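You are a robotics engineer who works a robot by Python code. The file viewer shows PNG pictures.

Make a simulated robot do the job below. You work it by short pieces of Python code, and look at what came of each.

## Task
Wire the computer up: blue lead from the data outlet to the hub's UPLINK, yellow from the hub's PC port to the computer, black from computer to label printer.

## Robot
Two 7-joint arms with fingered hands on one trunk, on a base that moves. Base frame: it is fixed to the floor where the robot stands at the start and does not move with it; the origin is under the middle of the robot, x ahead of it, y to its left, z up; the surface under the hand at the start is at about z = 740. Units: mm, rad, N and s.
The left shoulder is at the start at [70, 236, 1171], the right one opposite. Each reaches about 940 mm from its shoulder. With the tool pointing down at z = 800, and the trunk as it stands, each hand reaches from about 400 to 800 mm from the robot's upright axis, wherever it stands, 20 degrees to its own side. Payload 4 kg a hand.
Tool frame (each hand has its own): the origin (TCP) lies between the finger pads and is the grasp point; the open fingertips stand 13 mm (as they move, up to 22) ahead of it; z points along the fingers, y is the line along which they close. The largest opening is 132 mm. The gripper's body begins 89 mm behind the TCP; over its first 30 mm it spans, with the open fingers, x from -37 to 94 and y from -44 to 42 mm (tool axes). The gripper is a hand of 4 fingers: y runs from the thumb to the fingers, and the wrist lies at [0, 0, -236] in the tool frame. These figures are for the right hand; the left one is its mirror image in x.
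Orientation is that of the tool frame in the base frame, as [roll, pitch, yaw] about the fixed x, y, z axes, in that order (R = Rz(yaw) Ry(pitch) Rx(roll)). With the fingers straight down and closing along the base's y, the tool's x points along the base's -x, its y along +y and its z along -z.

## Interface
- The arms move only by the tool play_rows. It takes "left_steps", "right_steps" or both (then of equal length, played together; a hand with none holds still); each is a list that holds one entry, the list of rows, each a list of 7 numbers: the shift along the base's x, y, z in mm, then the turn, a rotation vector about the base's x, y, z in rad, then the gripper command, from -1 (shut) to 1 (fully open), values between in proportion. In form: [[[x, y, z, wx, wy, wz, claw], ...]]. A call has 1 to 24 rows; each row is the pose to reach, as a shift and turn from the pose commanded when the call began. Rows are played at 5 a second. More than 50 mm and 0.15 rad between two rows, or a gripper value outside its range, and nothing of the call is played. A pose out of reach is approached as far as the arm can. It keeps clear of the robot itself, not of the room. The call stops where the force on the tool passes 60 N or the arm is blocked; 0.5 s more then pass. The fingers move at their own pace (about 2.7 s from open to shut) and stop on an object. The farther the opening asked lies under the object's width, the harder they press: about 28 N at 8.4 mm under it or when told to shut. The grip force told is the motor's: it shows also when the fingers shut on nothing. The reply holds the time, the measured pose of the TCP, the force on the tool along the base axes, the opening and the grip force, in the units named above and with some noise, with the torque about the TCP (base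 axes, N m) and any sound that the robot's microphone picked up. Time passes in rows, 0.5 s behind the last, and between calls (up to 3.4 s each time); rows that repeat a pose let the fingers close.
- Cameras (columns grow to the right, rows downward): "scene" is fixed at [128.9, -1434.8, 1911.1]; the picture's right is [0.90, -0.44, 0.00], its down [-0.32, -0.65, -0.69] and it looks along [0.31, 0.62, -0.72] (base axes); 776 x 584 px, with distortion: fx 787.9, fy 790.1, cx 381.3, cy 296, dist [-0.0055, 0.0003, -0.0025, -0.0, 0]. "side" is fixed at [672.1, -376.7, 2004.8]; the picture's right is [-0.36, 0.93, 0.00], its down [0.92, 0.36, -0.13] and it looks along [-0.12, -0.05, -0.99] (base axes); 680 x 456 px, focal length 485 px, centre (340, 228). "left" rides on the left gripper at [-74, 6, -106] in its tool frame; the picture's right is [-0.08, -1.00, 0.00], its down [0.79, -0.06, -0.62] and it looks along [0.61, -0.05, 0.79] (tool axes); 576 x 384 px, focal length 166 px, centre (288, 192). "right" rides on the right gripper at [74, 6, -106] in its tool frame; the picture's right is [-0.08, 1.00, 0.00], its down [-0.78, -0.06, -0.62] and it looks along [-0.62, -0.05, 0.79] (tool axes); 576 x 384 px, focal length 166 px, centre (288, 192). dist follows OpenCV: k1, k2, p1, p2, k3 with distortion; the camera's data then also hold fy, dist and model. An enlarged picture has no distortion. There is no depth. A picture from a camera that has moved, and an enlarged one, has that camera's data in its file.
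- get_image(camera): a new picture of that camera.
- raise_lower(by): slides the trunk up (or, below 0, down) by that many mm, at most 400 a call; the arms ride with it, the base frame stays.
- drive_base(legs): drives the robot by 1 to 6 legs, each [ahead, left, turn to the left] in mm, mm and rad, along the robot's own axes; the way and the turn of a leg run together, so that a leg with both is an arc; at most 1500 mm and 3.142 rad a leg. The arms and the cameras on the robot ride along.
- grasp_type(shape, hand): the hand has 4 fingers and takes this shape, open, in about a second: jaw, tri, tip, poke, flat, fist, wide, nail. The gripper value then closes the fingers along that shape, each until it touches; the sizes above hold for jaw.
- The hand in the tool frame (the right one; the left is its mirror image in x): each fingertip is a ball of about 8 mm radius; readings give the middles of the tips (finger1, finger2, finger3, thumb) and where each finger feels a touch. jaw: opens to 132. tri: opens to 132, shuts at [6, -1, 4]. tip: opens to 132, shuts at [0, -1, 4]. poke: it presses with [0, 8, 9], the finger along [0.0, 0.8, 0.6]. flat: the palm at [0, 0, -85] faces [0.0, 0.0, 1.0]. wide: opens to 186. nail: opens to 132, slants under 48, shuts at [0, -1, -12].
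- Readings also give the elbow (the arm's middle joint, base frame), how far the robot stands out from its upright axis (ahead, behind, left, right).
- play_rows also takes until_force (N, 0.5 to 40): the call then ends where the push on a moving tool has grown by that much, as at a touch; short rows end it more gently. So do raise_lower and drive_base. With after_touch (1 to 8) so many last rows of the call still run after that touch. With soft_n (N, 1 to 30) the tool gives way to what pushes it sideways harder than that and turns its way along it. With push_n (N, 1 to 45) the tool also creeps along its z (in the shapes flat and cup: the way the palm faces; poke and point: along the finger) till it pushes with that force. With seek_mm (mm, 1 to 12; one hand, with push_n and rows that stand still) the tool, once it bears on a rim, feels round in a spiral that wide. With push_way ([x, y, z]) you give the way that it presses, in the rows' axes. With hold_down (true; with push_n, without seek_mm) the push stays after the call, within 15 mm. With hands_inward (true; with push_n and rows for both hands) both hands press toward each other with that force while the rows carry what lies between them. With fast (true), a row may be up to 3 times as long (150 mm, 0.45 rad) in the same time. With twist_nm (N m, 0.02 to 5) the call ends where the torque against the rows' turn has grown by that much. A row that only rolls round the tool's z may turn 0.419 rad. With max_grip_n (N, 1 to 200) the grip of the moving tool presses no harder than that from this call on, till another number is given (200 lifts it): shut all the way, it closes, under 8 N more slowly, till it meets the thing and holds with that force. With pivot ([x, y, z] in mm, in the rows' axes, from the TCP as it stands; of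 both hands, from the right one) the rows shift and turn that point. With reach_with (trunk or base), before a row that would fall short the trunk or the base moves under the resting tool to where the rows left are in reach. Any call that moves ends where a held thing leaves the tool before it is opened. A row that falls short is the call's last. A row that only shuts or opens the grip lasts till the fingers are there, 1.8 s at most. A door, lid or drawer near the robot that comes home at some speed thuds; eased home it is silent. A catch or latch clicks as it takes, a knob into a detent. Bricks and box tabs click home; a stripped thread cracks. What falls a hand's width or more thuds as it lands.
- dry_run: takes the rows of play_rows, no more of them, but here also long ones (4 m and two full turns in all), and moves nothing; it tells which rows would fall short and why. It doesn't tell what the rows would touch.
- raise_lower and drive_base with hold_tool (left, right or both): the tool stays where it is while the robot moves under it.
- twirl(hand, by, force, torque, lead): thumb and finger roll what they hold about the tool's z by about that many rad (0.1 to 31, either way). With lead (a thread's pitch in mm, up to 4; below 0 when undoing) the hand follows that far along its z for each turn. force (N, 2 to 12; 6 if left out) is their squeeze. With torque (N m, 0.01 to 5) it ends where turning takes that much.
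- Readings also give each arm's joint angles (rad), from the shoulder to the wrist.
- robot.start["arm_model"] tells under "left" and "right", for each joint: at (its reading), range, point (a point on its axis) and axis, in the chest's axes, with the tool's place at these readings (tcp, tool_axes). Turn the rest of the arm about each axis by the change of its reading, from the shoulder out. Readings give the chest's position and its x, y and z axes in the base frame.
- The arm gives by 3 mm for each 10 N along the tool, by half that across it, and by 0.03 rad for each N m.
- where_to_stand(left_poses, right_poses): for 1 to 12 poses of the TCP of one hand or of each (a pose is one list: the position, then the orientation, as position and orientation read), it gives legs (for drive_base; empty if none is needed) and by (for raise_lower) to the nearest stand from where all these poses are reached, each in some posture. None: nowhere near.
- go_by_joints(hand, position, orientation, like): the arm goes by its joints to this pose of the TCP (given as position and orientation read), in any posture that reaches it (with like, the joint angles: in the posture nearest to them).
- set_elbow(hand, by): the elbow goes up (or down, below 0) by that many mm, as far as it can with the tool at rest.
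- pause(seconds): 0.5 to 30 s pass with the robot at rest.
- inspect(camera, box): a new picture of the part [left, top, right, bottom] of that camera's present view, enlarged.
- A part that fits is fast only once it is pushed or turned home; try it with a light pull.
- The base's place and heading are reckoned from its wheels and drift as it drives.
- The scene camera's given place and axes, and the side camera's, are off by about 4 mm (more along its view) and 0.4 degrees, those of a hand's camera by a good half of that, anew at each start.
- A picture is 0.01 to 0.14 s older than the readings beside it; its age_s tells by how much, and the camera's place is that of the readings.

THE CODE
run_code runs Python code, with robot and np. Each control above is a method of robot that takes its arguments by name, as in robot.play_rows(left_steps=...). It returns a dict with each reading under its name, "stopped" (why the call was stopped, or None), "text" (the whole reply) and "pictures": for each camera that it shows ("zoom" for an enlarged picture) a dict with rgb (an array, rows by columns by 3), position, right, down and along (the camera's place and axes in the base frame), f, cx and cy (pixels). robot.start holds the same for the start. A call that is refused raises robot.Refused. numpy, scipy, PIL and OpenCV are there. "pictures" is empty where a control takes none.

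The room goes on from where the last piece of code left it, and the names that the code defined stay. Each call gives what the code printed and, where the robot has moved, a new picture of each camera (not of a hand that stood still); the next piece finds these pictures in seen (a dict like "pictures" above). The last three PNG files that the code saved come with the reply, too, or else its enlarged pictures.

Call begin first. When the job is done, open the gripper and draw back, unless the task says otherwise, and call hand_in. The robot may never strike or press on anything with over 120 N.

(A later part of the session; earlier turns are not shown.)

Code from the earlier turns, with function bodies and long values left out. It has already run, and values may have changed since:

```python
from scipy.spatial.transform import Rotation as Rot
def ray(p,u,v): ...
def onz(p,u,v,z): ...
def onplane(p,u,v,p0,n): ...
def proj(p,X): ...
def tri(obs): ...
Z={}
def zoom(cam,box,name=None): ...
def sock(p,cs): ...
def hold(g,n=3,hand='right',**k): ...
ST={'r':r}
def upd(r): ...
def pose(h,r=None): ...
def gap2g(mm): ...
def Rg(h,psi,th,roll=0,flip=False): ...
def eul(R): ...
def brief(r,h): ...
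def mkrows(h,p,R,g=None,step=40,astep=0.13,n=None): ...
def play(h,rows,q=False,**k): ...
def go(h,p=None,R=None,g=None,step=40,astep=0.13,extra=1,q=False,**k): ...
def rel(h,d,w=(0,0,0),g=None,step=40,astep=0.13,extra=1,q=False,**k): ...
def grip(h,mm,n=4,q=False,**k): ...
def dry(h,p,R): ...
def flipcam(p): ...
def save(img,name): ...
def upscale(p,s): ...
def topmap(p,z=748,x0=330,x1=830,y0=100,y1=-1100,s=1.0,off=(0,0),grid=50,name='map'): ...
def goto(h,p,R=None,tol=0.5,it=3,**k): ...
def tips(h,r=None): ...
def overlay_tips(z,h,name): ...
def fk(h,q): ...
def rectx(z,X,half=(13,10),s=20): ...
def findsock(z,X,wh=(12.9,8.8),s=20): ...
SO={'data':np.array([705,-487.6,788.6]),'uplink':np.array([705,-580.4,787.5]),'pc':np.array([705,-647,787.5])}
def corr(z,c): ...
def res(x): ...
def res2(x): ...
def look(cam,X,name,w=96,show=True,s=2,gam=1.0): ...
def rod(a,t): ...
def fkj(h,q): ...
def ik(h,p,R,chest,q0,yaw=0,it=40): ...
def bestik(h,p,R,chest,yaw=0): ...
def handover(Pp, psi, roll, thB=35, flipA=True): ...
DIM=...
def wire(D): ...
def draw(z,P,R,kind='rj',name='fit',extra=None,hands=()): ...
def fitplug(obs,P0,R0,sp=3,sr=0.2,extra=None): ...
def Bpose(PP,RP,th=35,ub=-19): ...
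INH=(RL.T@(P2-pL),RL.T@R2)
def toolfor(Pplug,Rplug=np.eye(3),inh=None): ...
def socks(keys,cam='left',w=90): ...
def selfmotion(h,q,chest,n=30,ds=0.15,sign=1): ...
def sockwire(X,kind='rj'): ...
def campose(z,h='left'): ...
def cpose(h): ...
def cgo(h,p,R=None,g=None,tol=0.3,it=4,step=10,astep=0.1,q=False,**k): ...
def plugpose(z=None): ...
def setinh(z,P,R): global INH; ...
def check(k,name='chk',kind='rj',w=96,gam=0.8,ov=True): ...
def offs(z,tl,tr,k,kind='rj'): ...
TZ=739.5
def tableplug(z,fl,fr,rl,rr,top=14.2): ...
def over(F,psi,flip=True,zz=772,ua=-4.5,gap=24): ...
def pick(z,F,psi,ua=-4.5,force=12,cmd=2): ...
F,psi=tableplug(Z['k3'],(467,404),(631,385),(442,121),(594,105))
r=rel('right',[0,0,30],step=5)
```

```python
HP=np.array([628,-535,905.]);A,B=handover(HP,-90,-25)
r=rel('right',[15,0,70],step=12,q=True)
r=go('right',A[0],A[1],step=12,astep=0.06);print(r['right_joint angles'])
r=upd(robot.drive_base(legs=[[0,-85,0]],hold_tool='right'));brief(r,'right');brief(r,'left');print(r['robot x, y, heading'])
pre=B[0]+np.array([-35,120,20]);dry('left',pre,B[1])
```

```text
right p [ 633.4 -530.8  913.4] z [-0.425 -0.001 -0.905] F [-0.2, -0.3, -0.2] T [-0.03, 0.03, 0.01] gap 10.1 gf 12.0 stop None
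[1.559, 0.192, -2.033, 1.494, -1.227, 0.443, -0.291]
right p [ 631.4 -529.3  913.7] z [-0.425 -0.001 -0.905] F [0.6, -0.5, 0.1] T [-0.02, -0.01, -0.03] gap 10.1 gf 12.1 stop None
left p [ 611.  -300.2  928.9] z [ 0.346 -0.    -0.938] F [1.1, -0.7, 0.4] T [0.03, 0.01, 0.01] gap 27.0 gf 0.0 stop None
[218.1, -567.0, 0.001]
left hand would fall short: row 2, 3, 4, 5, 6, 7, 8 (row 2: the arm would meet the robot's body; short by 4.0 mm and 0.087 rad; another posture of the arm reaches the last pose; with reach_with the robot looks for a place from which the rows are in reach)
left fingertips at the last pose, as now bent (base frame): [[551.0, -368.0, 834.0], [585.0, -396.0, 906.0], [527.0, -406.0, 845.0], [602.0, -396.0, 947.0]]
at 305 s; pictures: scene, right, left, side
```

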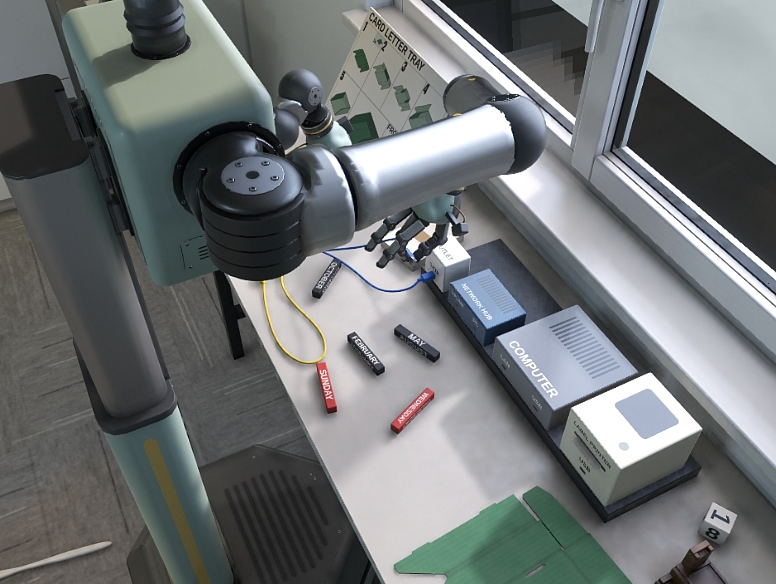

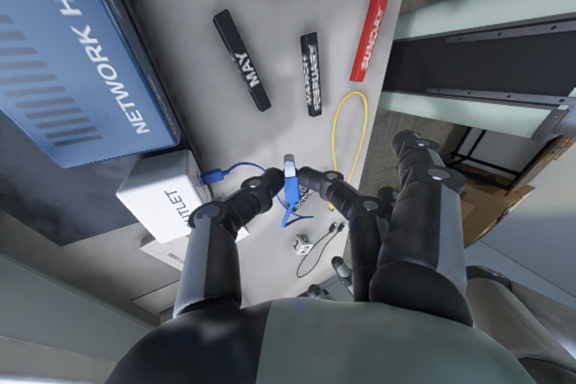

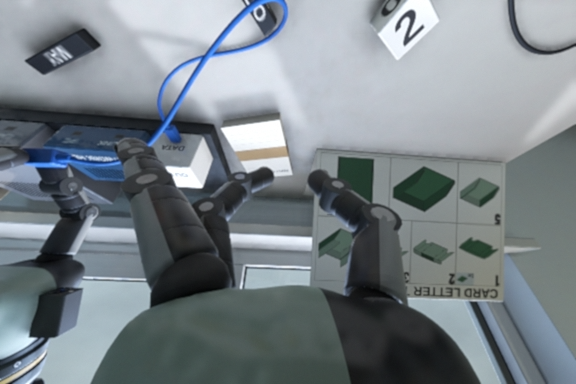

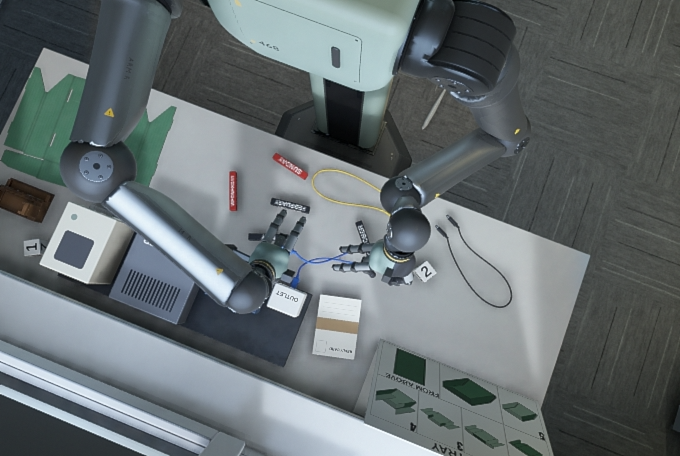

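```python
QB=np.array([0.651,1.176,-2.121,2.149,0.918,-0.094,-2.218])
def jpath(h,P,R,like):
    r=ST['r'];chest=np.array(r['chest position']);q0=np.array(r[h+'_joint angles']);q1,e,m,el=ik(h,P,R,chest,like,it=12)
    print(q1,round(e,2),round(m,2))
    for s in np.linspace(0,1,7):
        p,Rr,Pj,_=fkj(h,q0+s*(q1-q0));print((p+chest).round(),'spare',(p+chest+Rr@[0,100,-10]).round(),'elbow',(Pj[3]+chest).round())
    return q1
pre=B[0]+np.array([-45,150,35]);q1=jpath('left',pre,B[1],QB)
```

```text
[ 0.49   1.374 -1.908  2.231  0.793  0.003 -2.209] 0.0 0.28
[ 612. -299.  932.] spare [ 608. -399.  941.] elbow [ 248. -175. 1039.]
[ 668. -314.  950.] spare [ 640. -408.  932.] elbow [ 284. -136. 1058.]
[ 703. -340.  969.] spare [ 658. -417.  923.] elbow [ 312. -100. 1087.]
[ 709. -367.  976.] spare [ 656. -421.  910.] elbow [ 332.  -66. 1123.]
[ 688. -384.  970.] spare [ 634. -413.  891.] elbow [ 341.  -36. 1166.]
[ 643. -382.  955.] spare [ 591. -391.  870.] elbow [ 339.  -12. 1212.]
[ 580. -363.  941.] spare [ 530. -357.  854.] elbow [ 325.    7. 1259.]
at 305 s; pictures: none, as the robot has not moved
```

```python
r=rel('left',[0,60,15],g=gap2g(36))
pre=B[0]+np.array([-30,210,45]);q1=jpath('left',pre,B[1],QB)
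r=upd(robot.go_by_joints(hand='left',position=pre.tolist(),orientation=eul(B[1]),like=q1.tolist()));brief(r,'left');print(r['left_joint angles'])
r=go('left',B[0]+np.array([-40,110,20]),B[1],step=15,extra=2)
pA,RA=pose('right');look('right',pA,'l1',w=96);
```

```text
left p [ 610.9 -240.1  944.8] z [ 0.346 -0.002 -0.938] F [-0.8, -0.5, 0.2] T [0.02, -0.02, 0.0] gap 36.5 gf 0.0 stop None
[ 0.574  1.513 -1.914  2.174  0.719  0.132 -2.066] 0.0 0.34
[ 612. -239.  947.] spare [ 608. -339.  956.] elbow [ 241. -188. 1034.]
[ 690. -246.  978.] spare [ 665. -340.  951.] elbow [ 285. -141. 1055.]
[ 743. -276. 1010.] spare [ 707. -349.  952.] elbow [ 319.  -97. 1091.]
[ 759. -314. 1024.] spare [ 719. -361.  945.] elbow [ 340.  -57. 1136.]
[ 737. -338. 1011.] spare [ 696. -361.  922.] elbow [ 346.  -24. 1190.]
[ 680. -334.  979.] spare [ 637. -338.  889.] elbow [ 335.    2. 1246.]
[ 595. -303.  951.] spare [ 545. -297.  864.] elbow [ 306.   17. 1302.]
left p [ 596.1 -302.9  950.6] z [ 0.744 -0.572 -0.346] F [-0.6, 1.0, -0.6] T [0.02, 0.03, -0.03] gap 36.5 gf 0.1 stop None
[0.349, 1.515, -1.677, 2.173, 0.703, 0.138, -2.07]
left p [ 584.6 -402.4  927.4] z [ 0.742 -0.573 -0.348] F [0.05, -0.5, -0.37] T [-0.01, -0.02, 0.0] gap 36.5 gf 0.1 stop None
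at 312 s; pictures: scene, left, side, v066_l1.png
```

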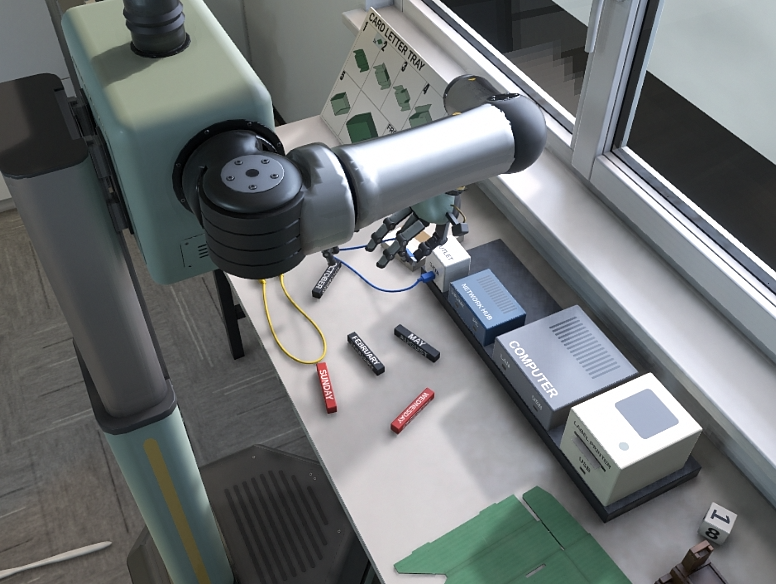

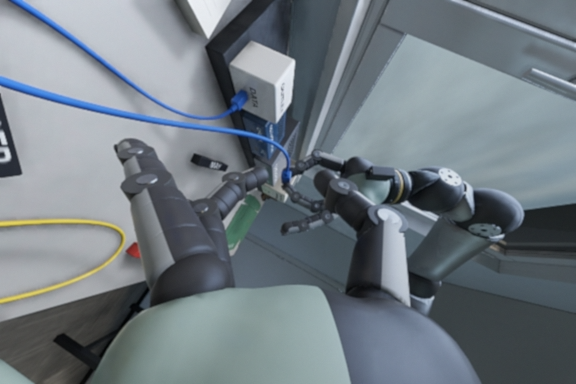

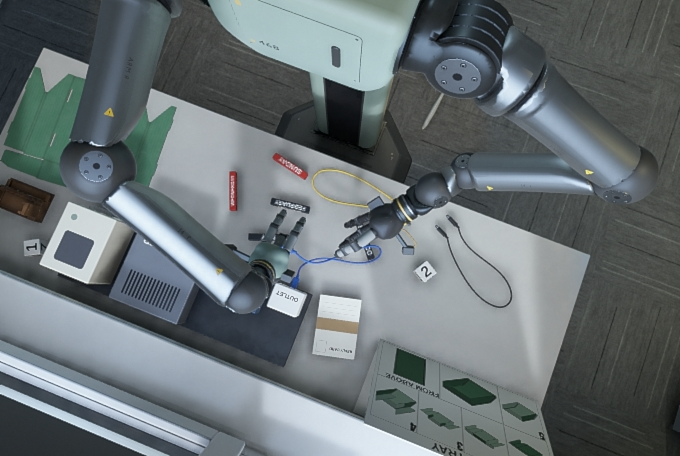

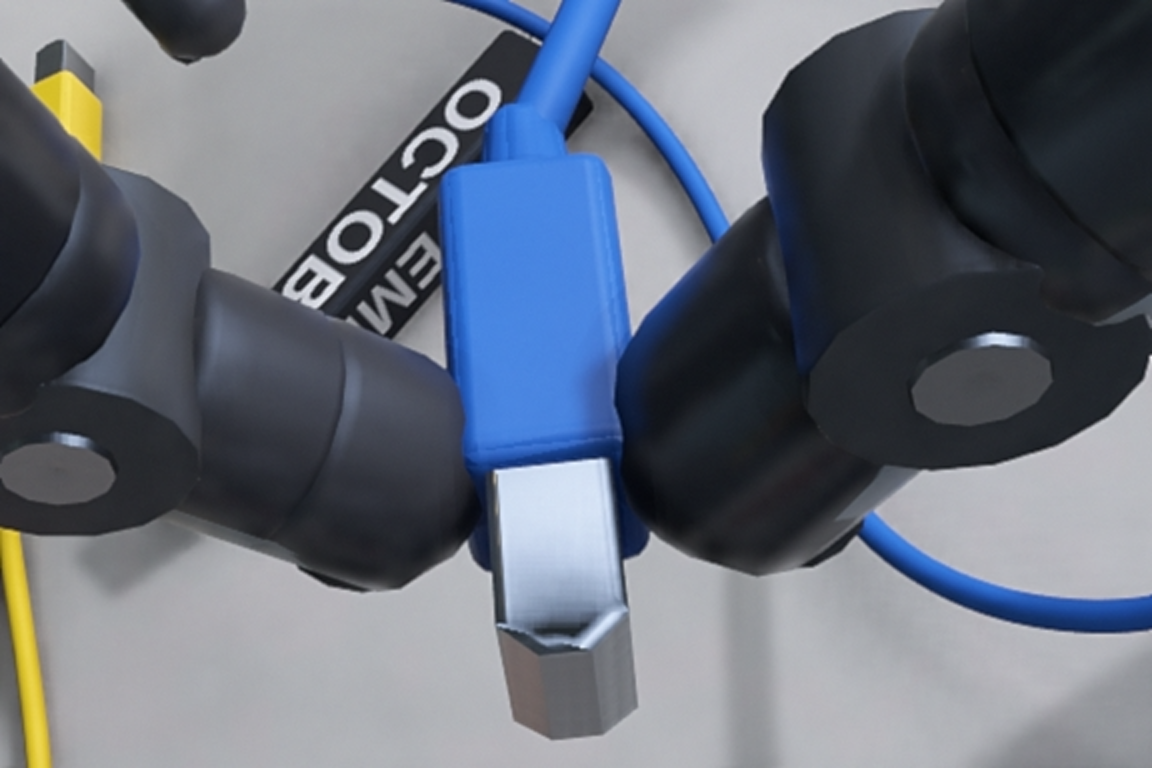

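```python
def fitA(z,pts,kind='rj',flip=True,prior=None):
    D=DIM[kind];w,t,Ls,Ln,wt,tt=[D[k] for k in('w','t','Ls','Ln','wt','tt')]
    M={'rootL':(0,w,t),'rootR':(0,w,-t),'shL':(Ls,w,t),'shR':(Ls,w,-t),'tipL':(Ln,wt,tt),'tipR':(Ln,wt,-tt),'btipL':(Ln,-wt,tt),'btipR':(Ln,-wt,-tt),'bshL':(Ls,-w,t),'bshR':(Ls,-w,-t),'rearL':(-D['L']+.4,D['W']-.4,D['T']-.4),'rearR':(-D['L']+.4,D['W']-.4,-D['T']+.4)}
    pA,RA=campose(z,'right');s=1 if flip else -1;u0=RA[:,0]*s;t0=RA[:,1]*s;R0=np.column_stack([u0,np.cross(t0,u0),t0]);P0=pA+4.5*u0+7.5*RA[:,2]
    if prior is not None: P0,R0=prior
    return fitplug([(z,M[k],uv) for k,uv in pts.items()],P0,R0,sp=[2,1.2,2])
PP,RP=fitA(Z['l1'],dict(rootL=(486,471),rootR=(611,458),shL=(497,624),shR=(628,608),tipL=(541,655),tipR=(590,649),btipL=(552,740),btipR=(603,735),bshL=(513,719),bshR=(638,707),rearL=(443,173),rearR=(603,158)))
draw(Z['l1'],PP,RP,name='fitA')
pB,RB=Bpose(PP,RP,ub=-20)
r=go('left',pB-40*RB[:,2]-25*RP[:,0],RB,step=15,until_force=4,q=True)
r=go('left',pB-20*RB[:,2],RB,step=8,until_force=4,extra=3)
z=look('left',PP,'l2',w=110,show=False);draw(z,PP,RP,hands=['left']);print('rear centre px',proj(z,PP-26*RP[:,0]))
```

```text
fit rms mm 0.18000000000000002 shift [-1.566 -0.69   0.449] turn deg [ 3.756 -0.416  4.297]
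left p [ 607.8 -499.4  910.6] z [ 0.785 -0.567 -0.251] F [-0.17, 0.26, 0.31] T [0.03, 0.0, 0.01] gap 36.5 gf 0.0 stop None
rear centre px [547.353 506.435]
at 317 s; pictures: scene, left, side, v067_fitA.png, v068_fit.png
```

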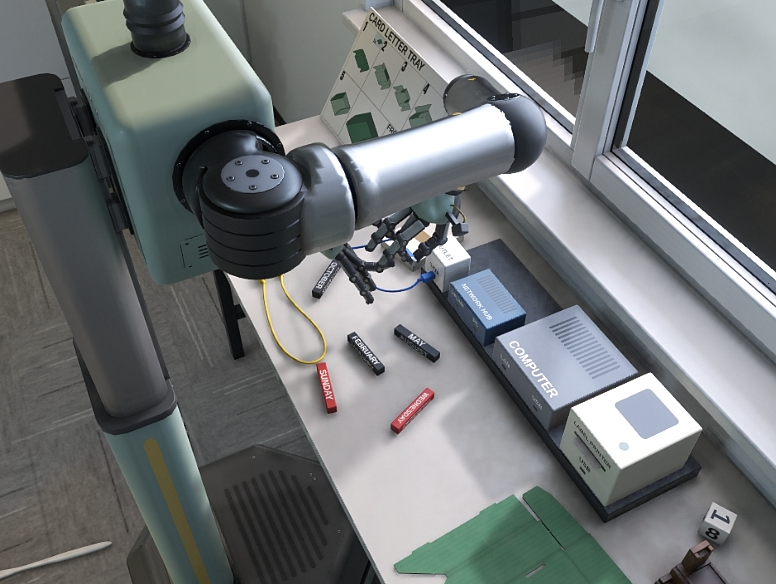

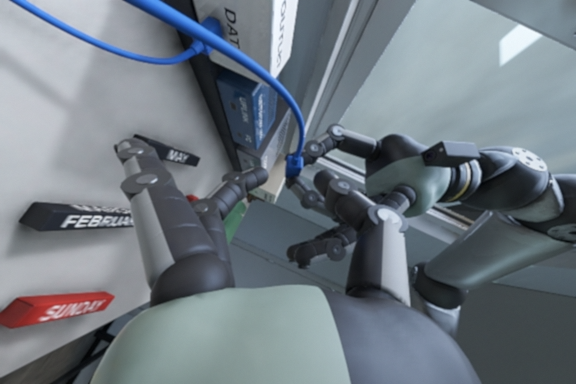

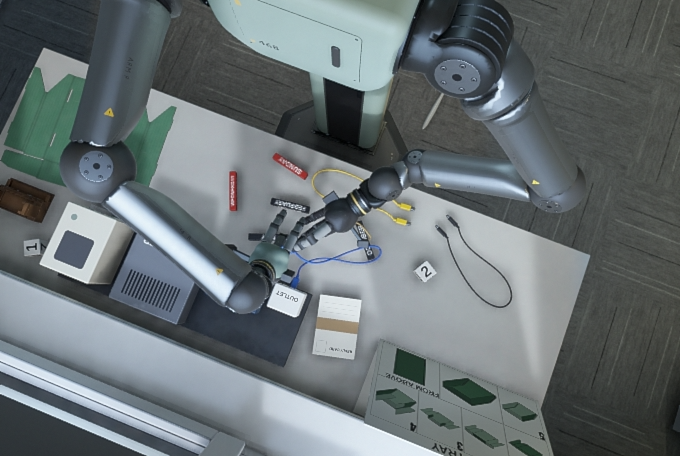

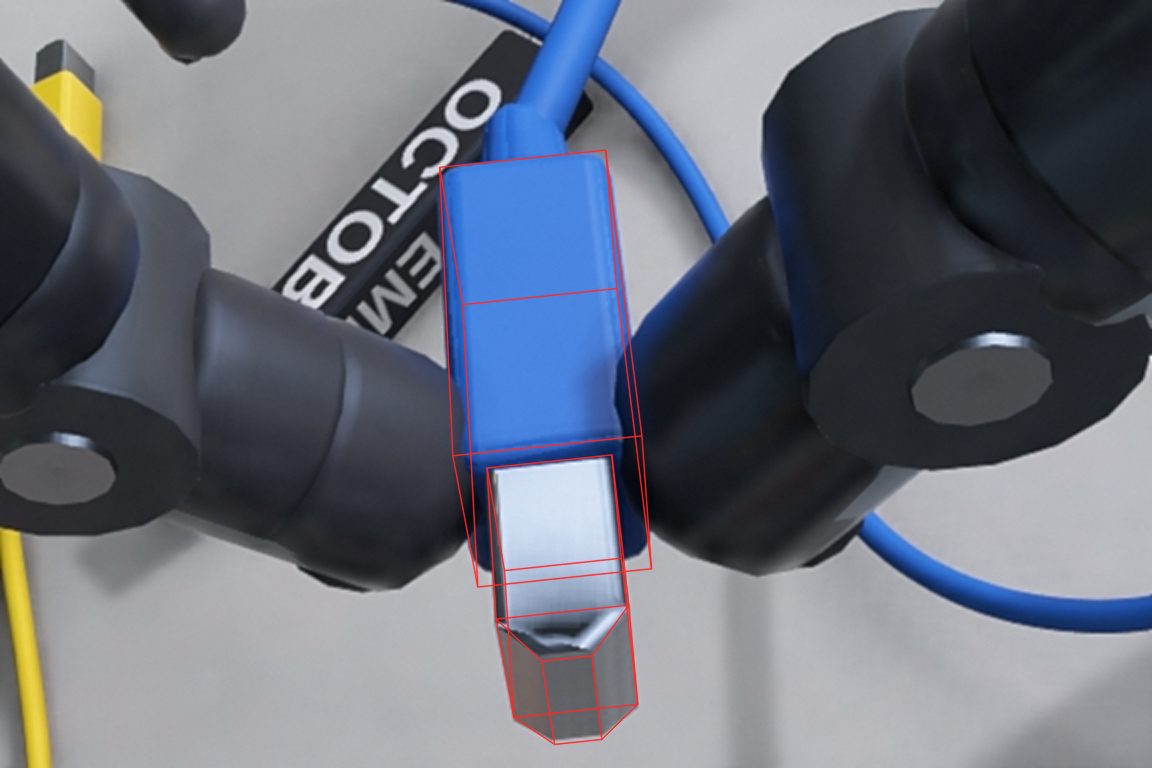

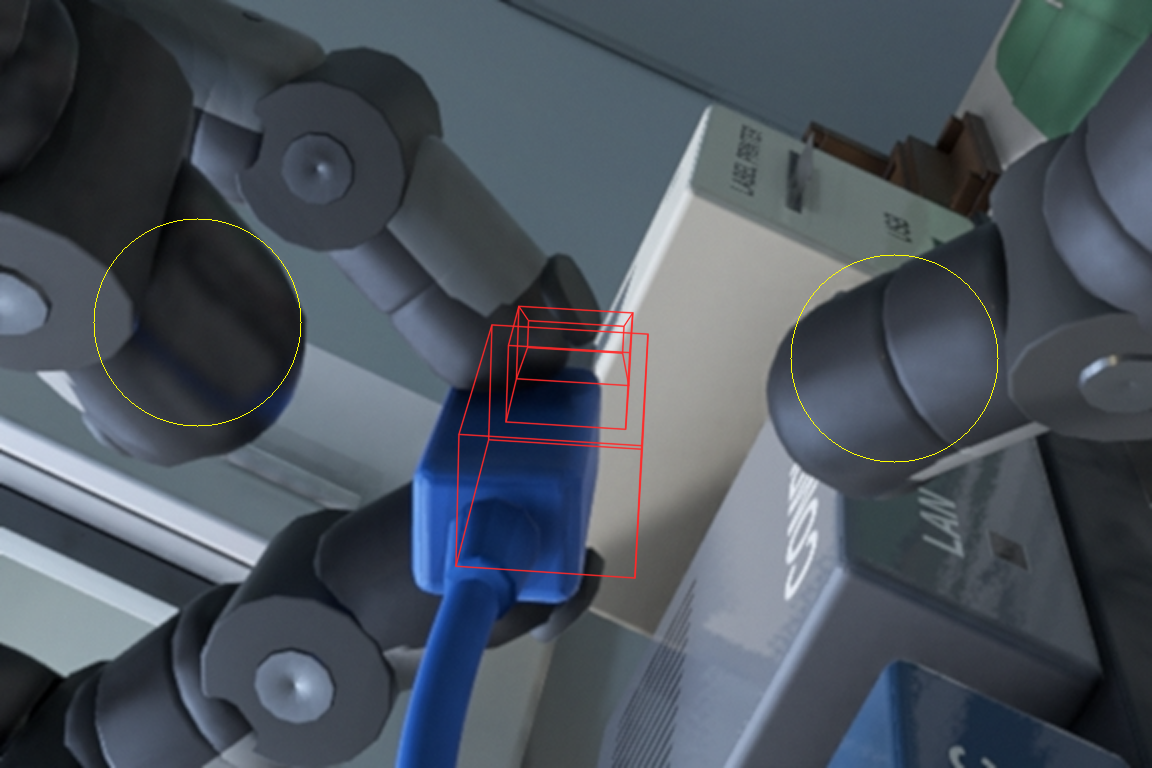

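```python
def approachB(z,uv,PP,RP,kind='rj',ub=-20,th=35):
    X=PP-DIM[kind]['L']*RP[:,0];Xn=onplane(z,*uv,X,RP[:,0]);sh=Xn-X;print('shift uwt',RP.T@sh)
    PPl=PP+sh;pB,RB=Bpose(PPl,RP,th=th,ub=ub);p,R=campose(z)
    r=rel('left',pB-p,Rot.from_matrix(RB@R.T).as_rotvec(),step=3,extra=3,until_force=3);print(r.get('left_touch'))
    return PPl
PPl=approachB(Z['l2'],(498,535),PP,RP)
z=look('left',PP,'l3',w=110,show=False);draw(z,PPl,RP,hands=['left'])
z=look('right',PP-15*RP[:,0],'l4',w=120,show=False);draw(z,PP,RP,hands=['left']);
```

```text
shift uwt [ 0.     3.993 -2.878]
left p [ 626.5 -510.7  908.5] z [ 0.782 -0.571 -0.251] F [-0.02, -0.19, -0.3] T [0.02, 0.0, -0.01] gap 36.5 gf 0.0 stop None
None
at 320 s; pictures: scene, left, side, v069_fit.png, v070_fit.png
```

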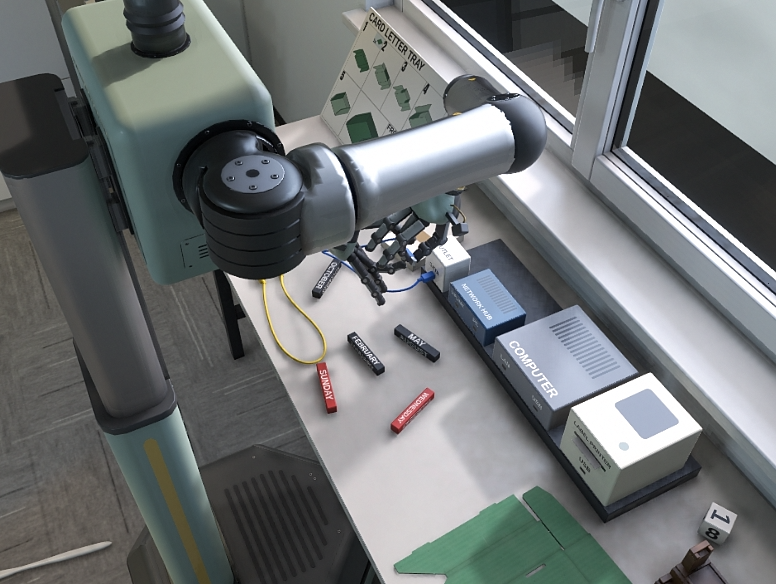

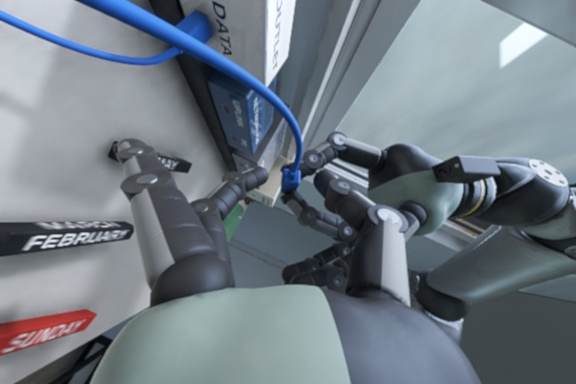

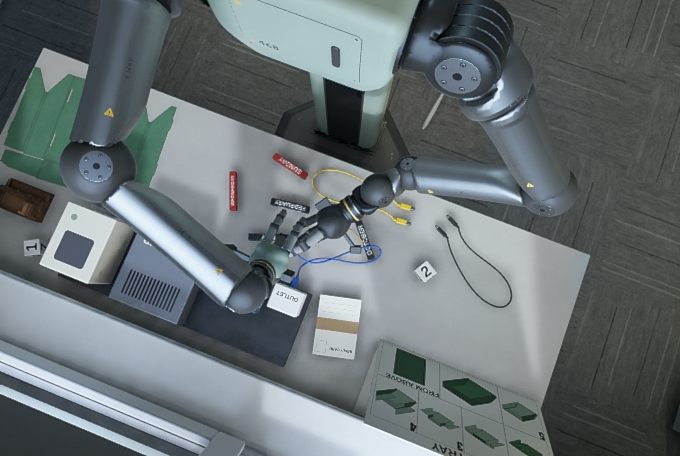

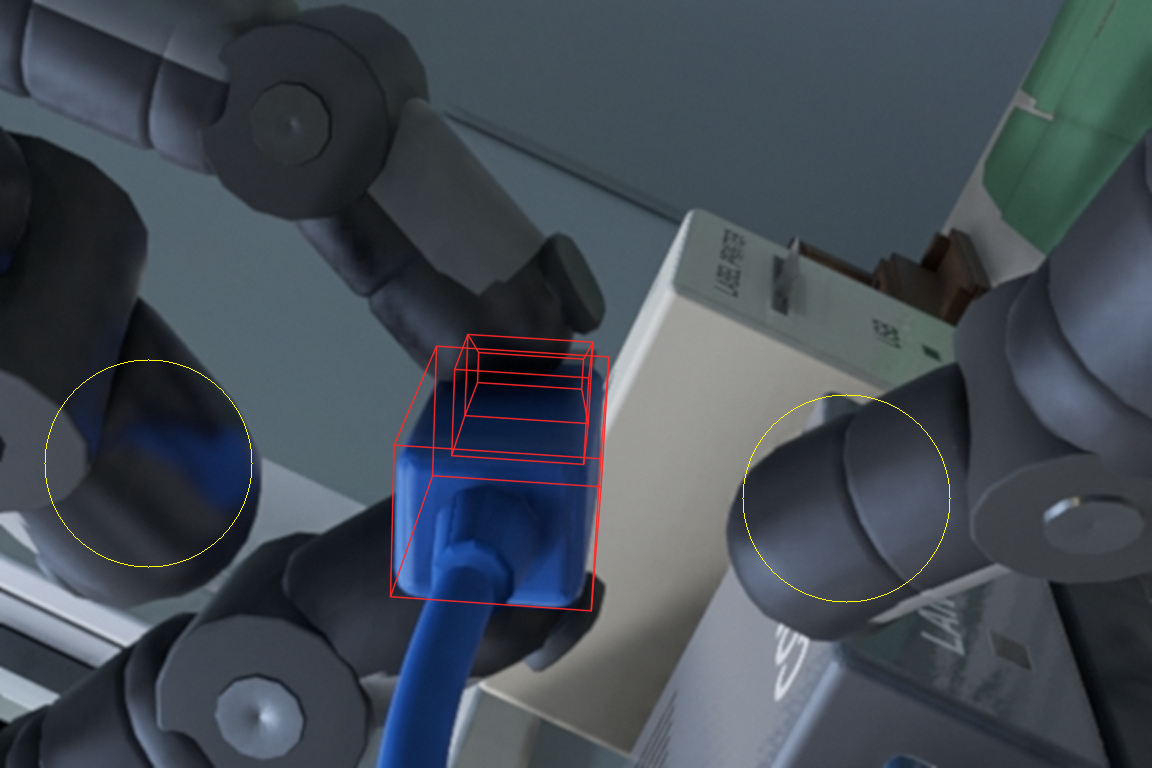

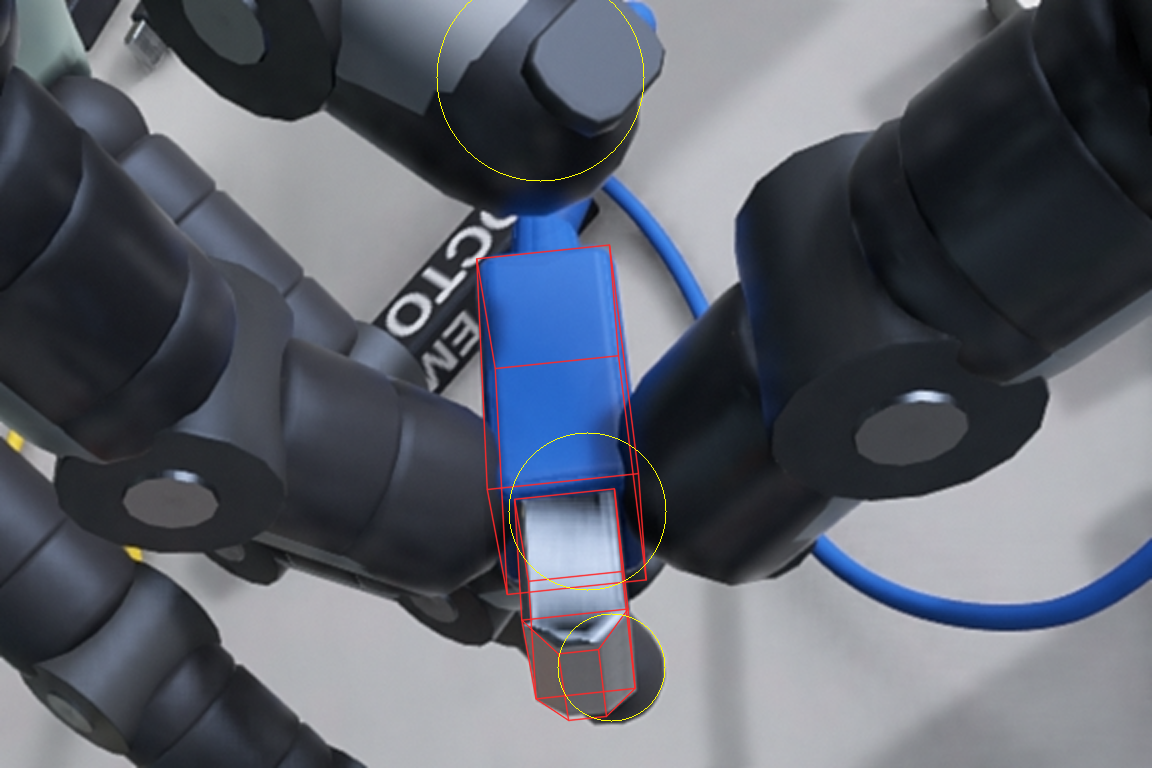

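```python
def transfer(PP,RP,n1,n2,w0=19):
    r=grip('left',w0,n=4,q=True)
    r=grip('left',6,n=8,max_grip_n=8);print(r.get('left_touch'),r['right_mean force'])
    t=r.get('left_touch')
    if not(t and t[1] and t[3]): print('no two-sided touch');return
    r=grip('left',0,n=5,max_grip_n=22,q=True)
    r=grip('right',26,n=5);print(r.get('left_touch'),r['left_finger_gap'],r.get('right_touch'))
    look('right',PP-10*RP[:,0],n1,w=96)
    r=rel('right',25*RP[:,0]+15*RP[:,1],step=6,until_force=4,q=True)
    look('left',PP,n2,w=96,gam=0.8)
transfer(PP,RP,'m1','m2')
```

```text
left p [ 626.6 -510.9  908.4] z [ 0.782 -0.571 -0.251] F [0.36, -0.35, 0.04] T [0.06, 0.01, 0.04] gap 10.0 gf 8.7 stop None
[None, [0.2, 7.9, 5.1], None, [1.0, -6.9, 3.0]] [-0.37, 0.14, 0.1]
right p [ 631.4 -529.6  913.8] z [-0.423 -0.003 -0.906] F [-0.02, 0.07, 0.17] T [-0.03, 0.01, 0.0] gap 26.7 gf 0.1 stop None
[None, [-0.2, 8.0, 5.5], None, [0.4, -7.1, 3.2]] 9.5 None
at 329 s; pictures: scene, right, left, side, v071_m1.png, v072_m2.png
```

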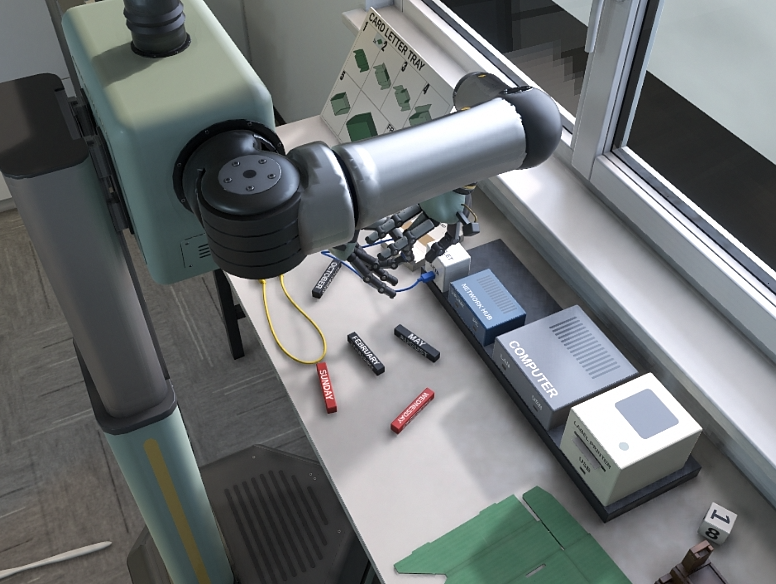

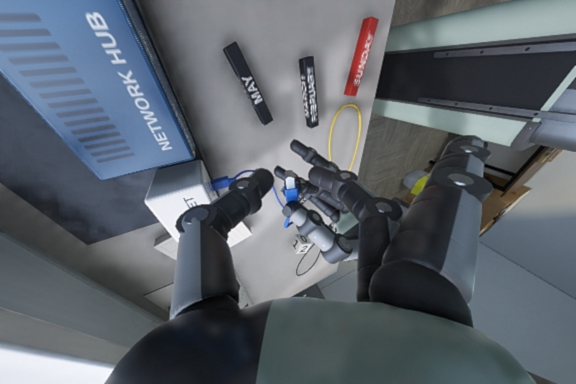

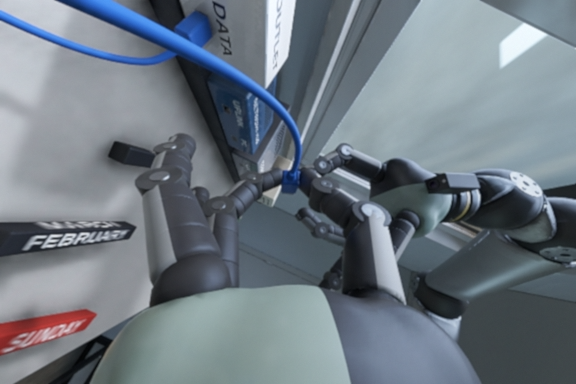

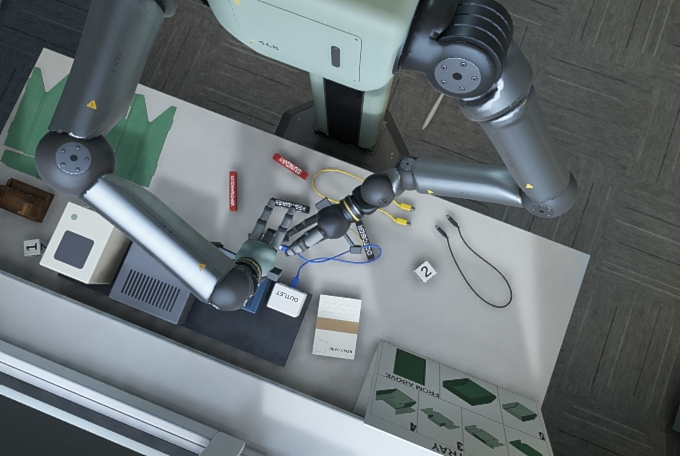

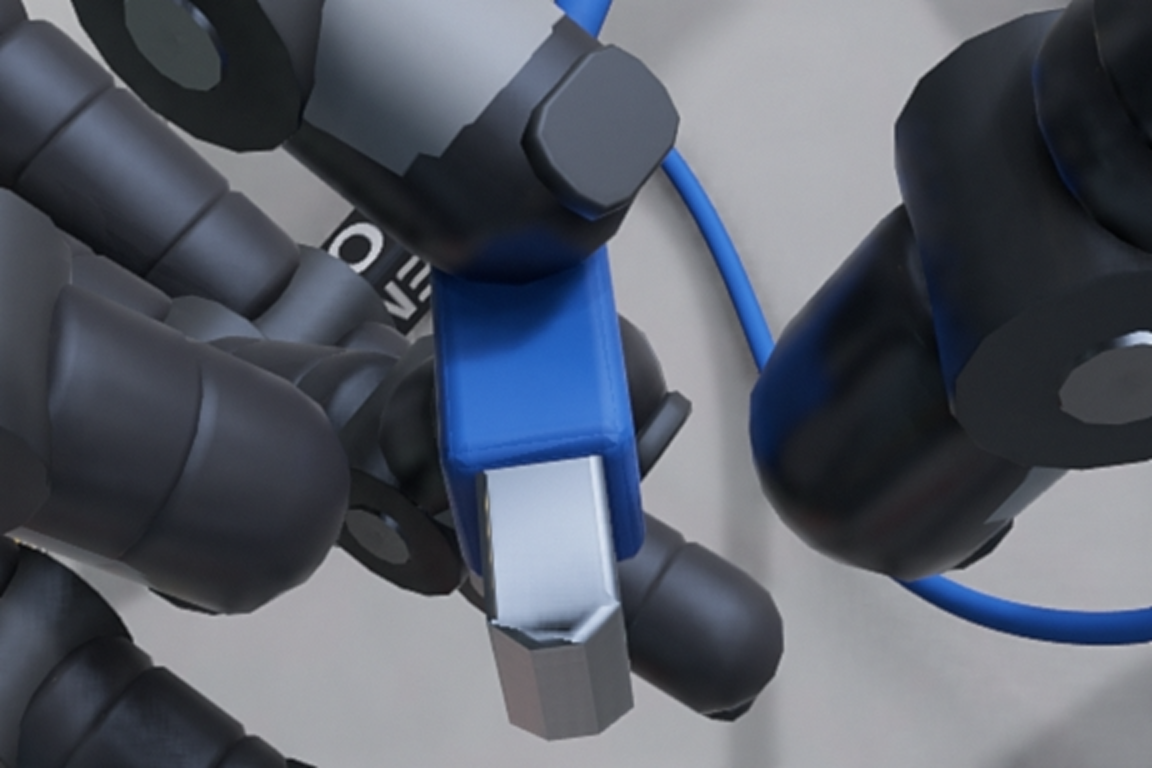

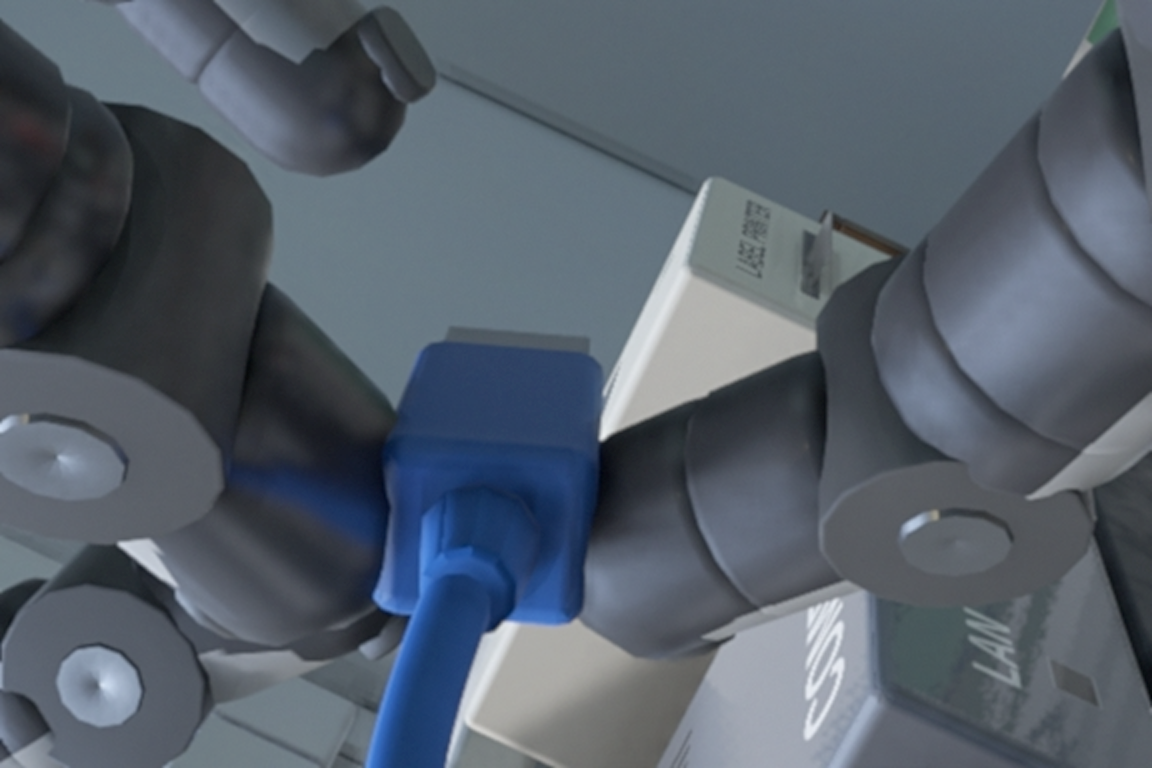

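```python
P1,R1=fitA(Z['m1'],dict(rootL=(478,471),rootR=(602,455),shL=(489,621),shR=(620,603),tipL=(533,649),tipR=(581,642),btipL=(548,740),btipR=(599,735),bshL=(510,723),bshR=(634,708)),prior=(PP,RP))
def fitB(z,shl,shr,rear,R1,ub=-20,kind='rj'):
    D=DIM[kind];p,R=campose(z);P0=p+4.2*R[:,2]-ub*R1[:,0]
    ob=[(z,(D['Ls'],D['w'],D['t']),shl),(z,(D['Ls'],-D['w'],D['t']),shr)]+([(z,(-D['L'],0,0),rear)] if rear else [])
    P,Rr=fitplug(ob,P0,R1,sp=[0.5,3,3],sr=[0.01,0.02,0.1]);setinh(z,P,Rr);return P,Rr
P2,R2=fitB(Z['m2'],(449,326),(589,338),(484,539),R1,ub=-19.5);draw(Z['m2'],P2,R2);print(INH)
r=rel('right',[0,-80,60],step=25,q=True)
r=go('right',[600,-900,1000],Rg('right',90,0))
p,R=toolfor([650,-560,865]);dry('left',p,R)
```

```text
fit rms mm 0.192 shift [-0.944 -0.57   0.409] turn deg [1.235 0.558 2.984]
fit rms mm 0.096 shift [ 0.103  0.181 -0.217] turn deg [ 0.055  0.959 -2.086]
INH [15.816 -1.047 15.737] 36.5
(array([15.816, -1.047, 15.737]), array([[ 0.804,  0.007,  0.595],
       [-0.008, -1.   ,  0.022],
       [ 0.595, -0.022, -0.804]]))
right p [ 596.6 -897.8  994.7] z [-0.002 -0.    -1.   ] F [-0.4, 0.3, -0.9] T [0.03, 0.0, -0.01] gap 27.3 gf 0.1 stop None
every row is in reach
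left fingertips at the last pose, as now bent (base frame): [[611.0, -637.0, 854.0], [631.0, -571.0, 865.0], [648.0, -637.0, 881.0], [630.0, -546.0, 866.0]]
at 334 s; pictures: scene, right, side, v073_fit.png
```

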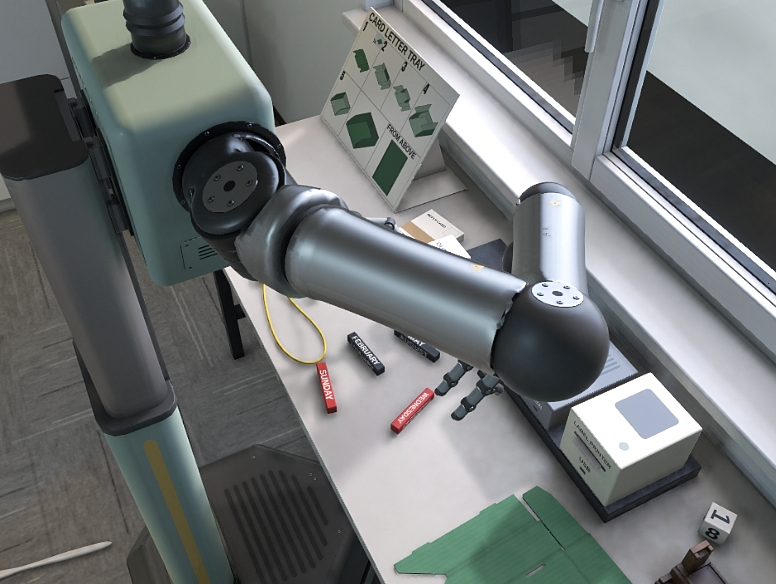

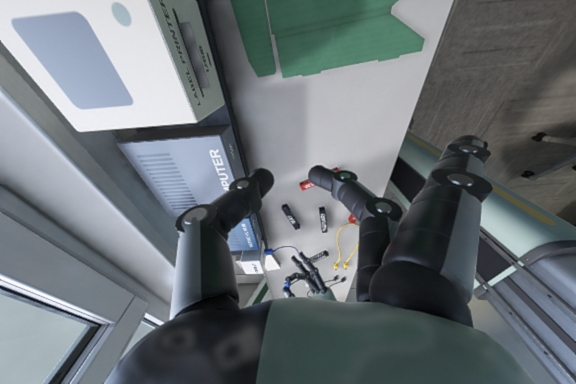

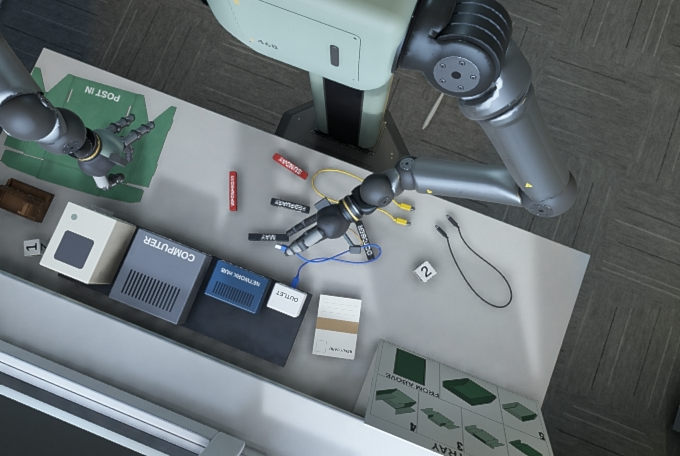

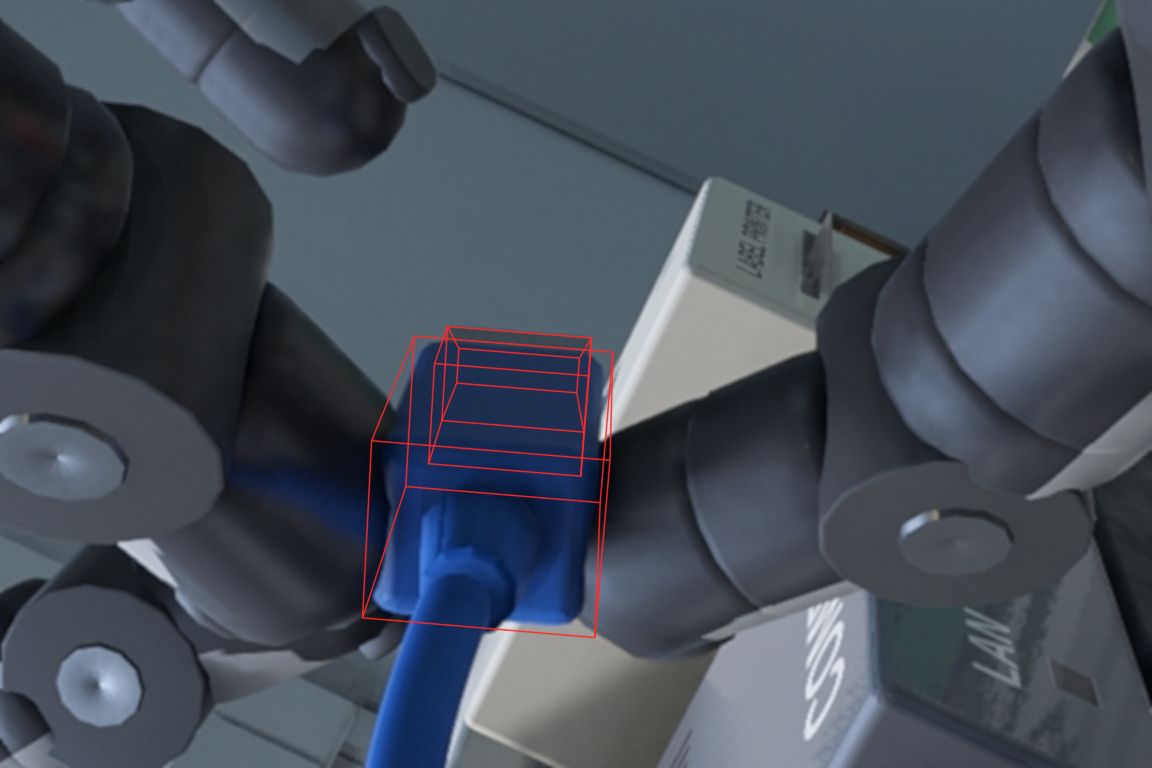

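```python
r=go('left',p,R,step=10,astep=0.1,extra=2);print(r['left_joint angles'],r.get('left_touch'))
OL=[];ims=[]
for P in ([655,-555,840],[660,-605,835]):
    p,R=toolfor(P);r=go('left',p,R,step=12,extra=3,until_force=5,q=True)
    ims.append(socks(['uplink','pc']))
save(np.hstack(ims),'socks');look('side',[600,-480,780],'n1',w=200,s=1);
```

```text
left p [ 628.1 -559.2  869.5] z [ 0.594 -0.025 -0.804] F [-0.05, 0.14, 0.0] T [0.0, -0.01, -0.01] gap 9.5 gf 22.3 stop None
[-0.251, -0.103, -0.864, 1.986, 1.281, -0.874, -2.199] [None, [0.4, 7.3, 4.9], None, [-0.7, -6.8, 2.1]]
uplink [ 710.5   -576.876  788.996] [12.5   8.51] 0.98
pc [ 710.    -641.997  789.346] [12.63  8.66] 0.51
uplink [ 710.5   -576.663  788.625] [12.77  8.72] 0.33
pc [ 710.    -642.467  789.111] [12.67  8.71] 0.75
at 344 s; pictures: scene, left, side, v074_socks.png, v075_n1.png
```

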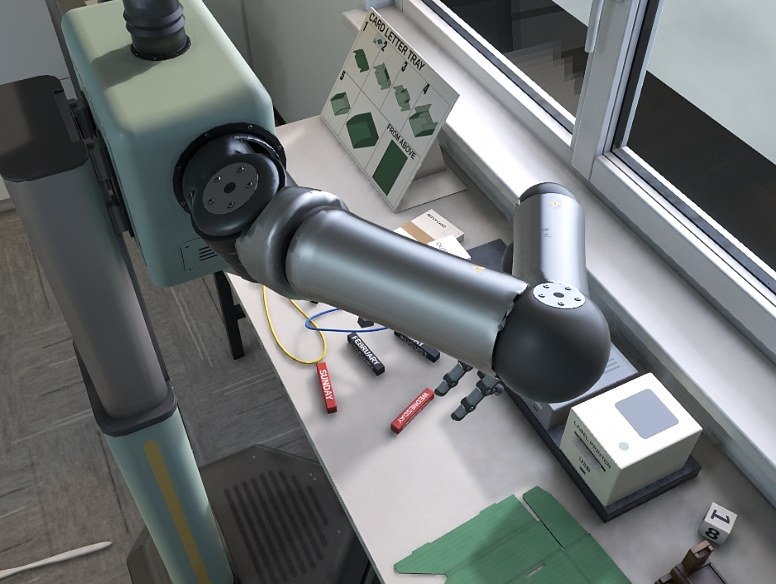

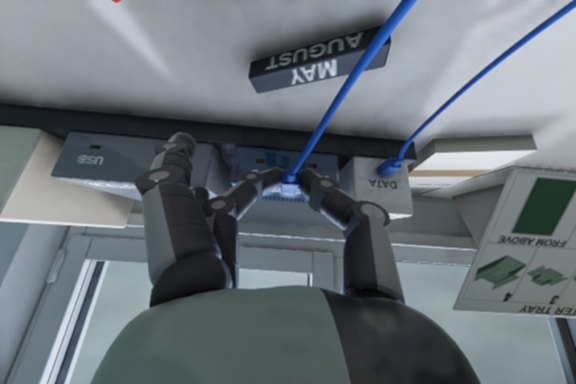

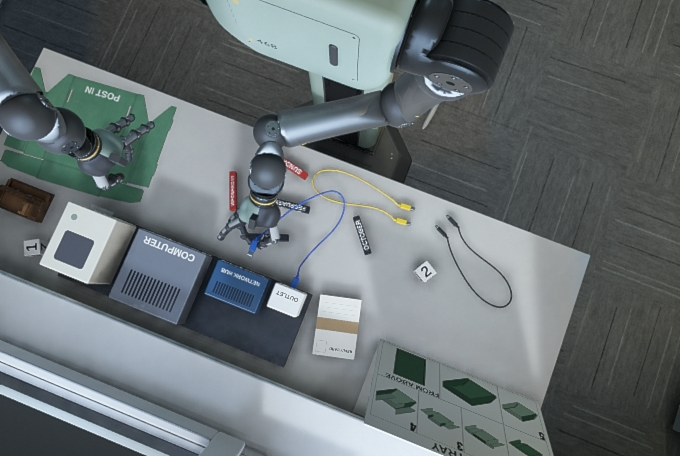

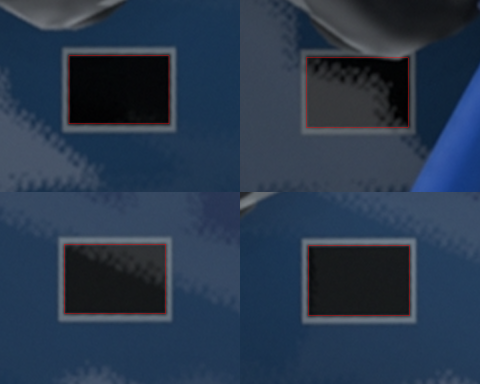

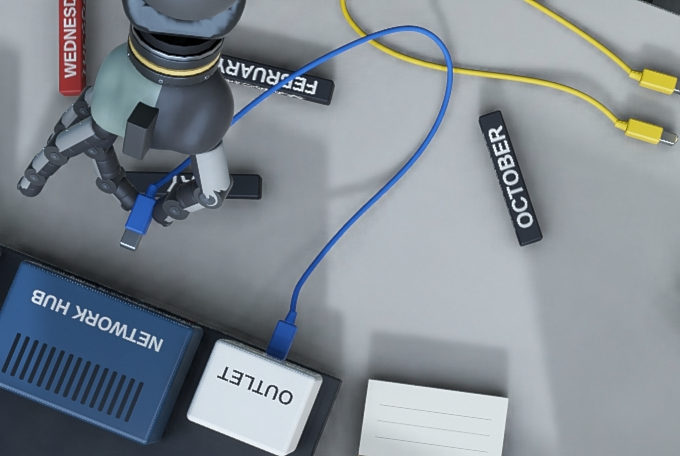

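```python
print(tri([(o['z'],*o['uv']) for o in OL if o['k']=='uplink']),tri([(o['z'],*o['uv']) for o in OL if o['k']=='pc']))
SO['uplink']=np.array([711.5,-576.8,788.3]);SO['pc']=np.array([711.3,-642.5,788.6])
def preins(k,back=20):
    p,R=toolfor(SO[k]+[-34,0,1]);r=go('left',p,R,step=8,until_force=4,q=True,extra=2)
    p,R=toolfor(SO[k]+[-back,0,0]);p0,R0=cpose('left')
    return rel('left',p-p0,Rot.from_matrix(R@R0.T).as_rotvec(),step=3,until_force=3,extra=3)
r=preins('uplink');z=check('uplink','n2',gam=0.7)
```

```text
(array([ 709.719, -576.807,  789.18 ]), array([0.181, 0.181])) (array([ 711.731, -642.734,  788.41 ]), array([0.102, 0.102]))
left p [ 670.2 -577.4  791. ] z [ 0.59  -0.018 -0.807] F [0.07, 0.01, -0.29] T [0.04, -0.02, 0.03] gap 9.8 gf 22.6 stop None
red [(401, 234), (617, 251), (456, 555)] green [(417, 212), (409, 362)]
plug [ 693.917 -575.747  789.063] axes [ 0.209  0.186 -0.094] socket [ 711.5 -576.8  788.3]
at 348 s; pictures: scene, left, side, v076_n2.png
```

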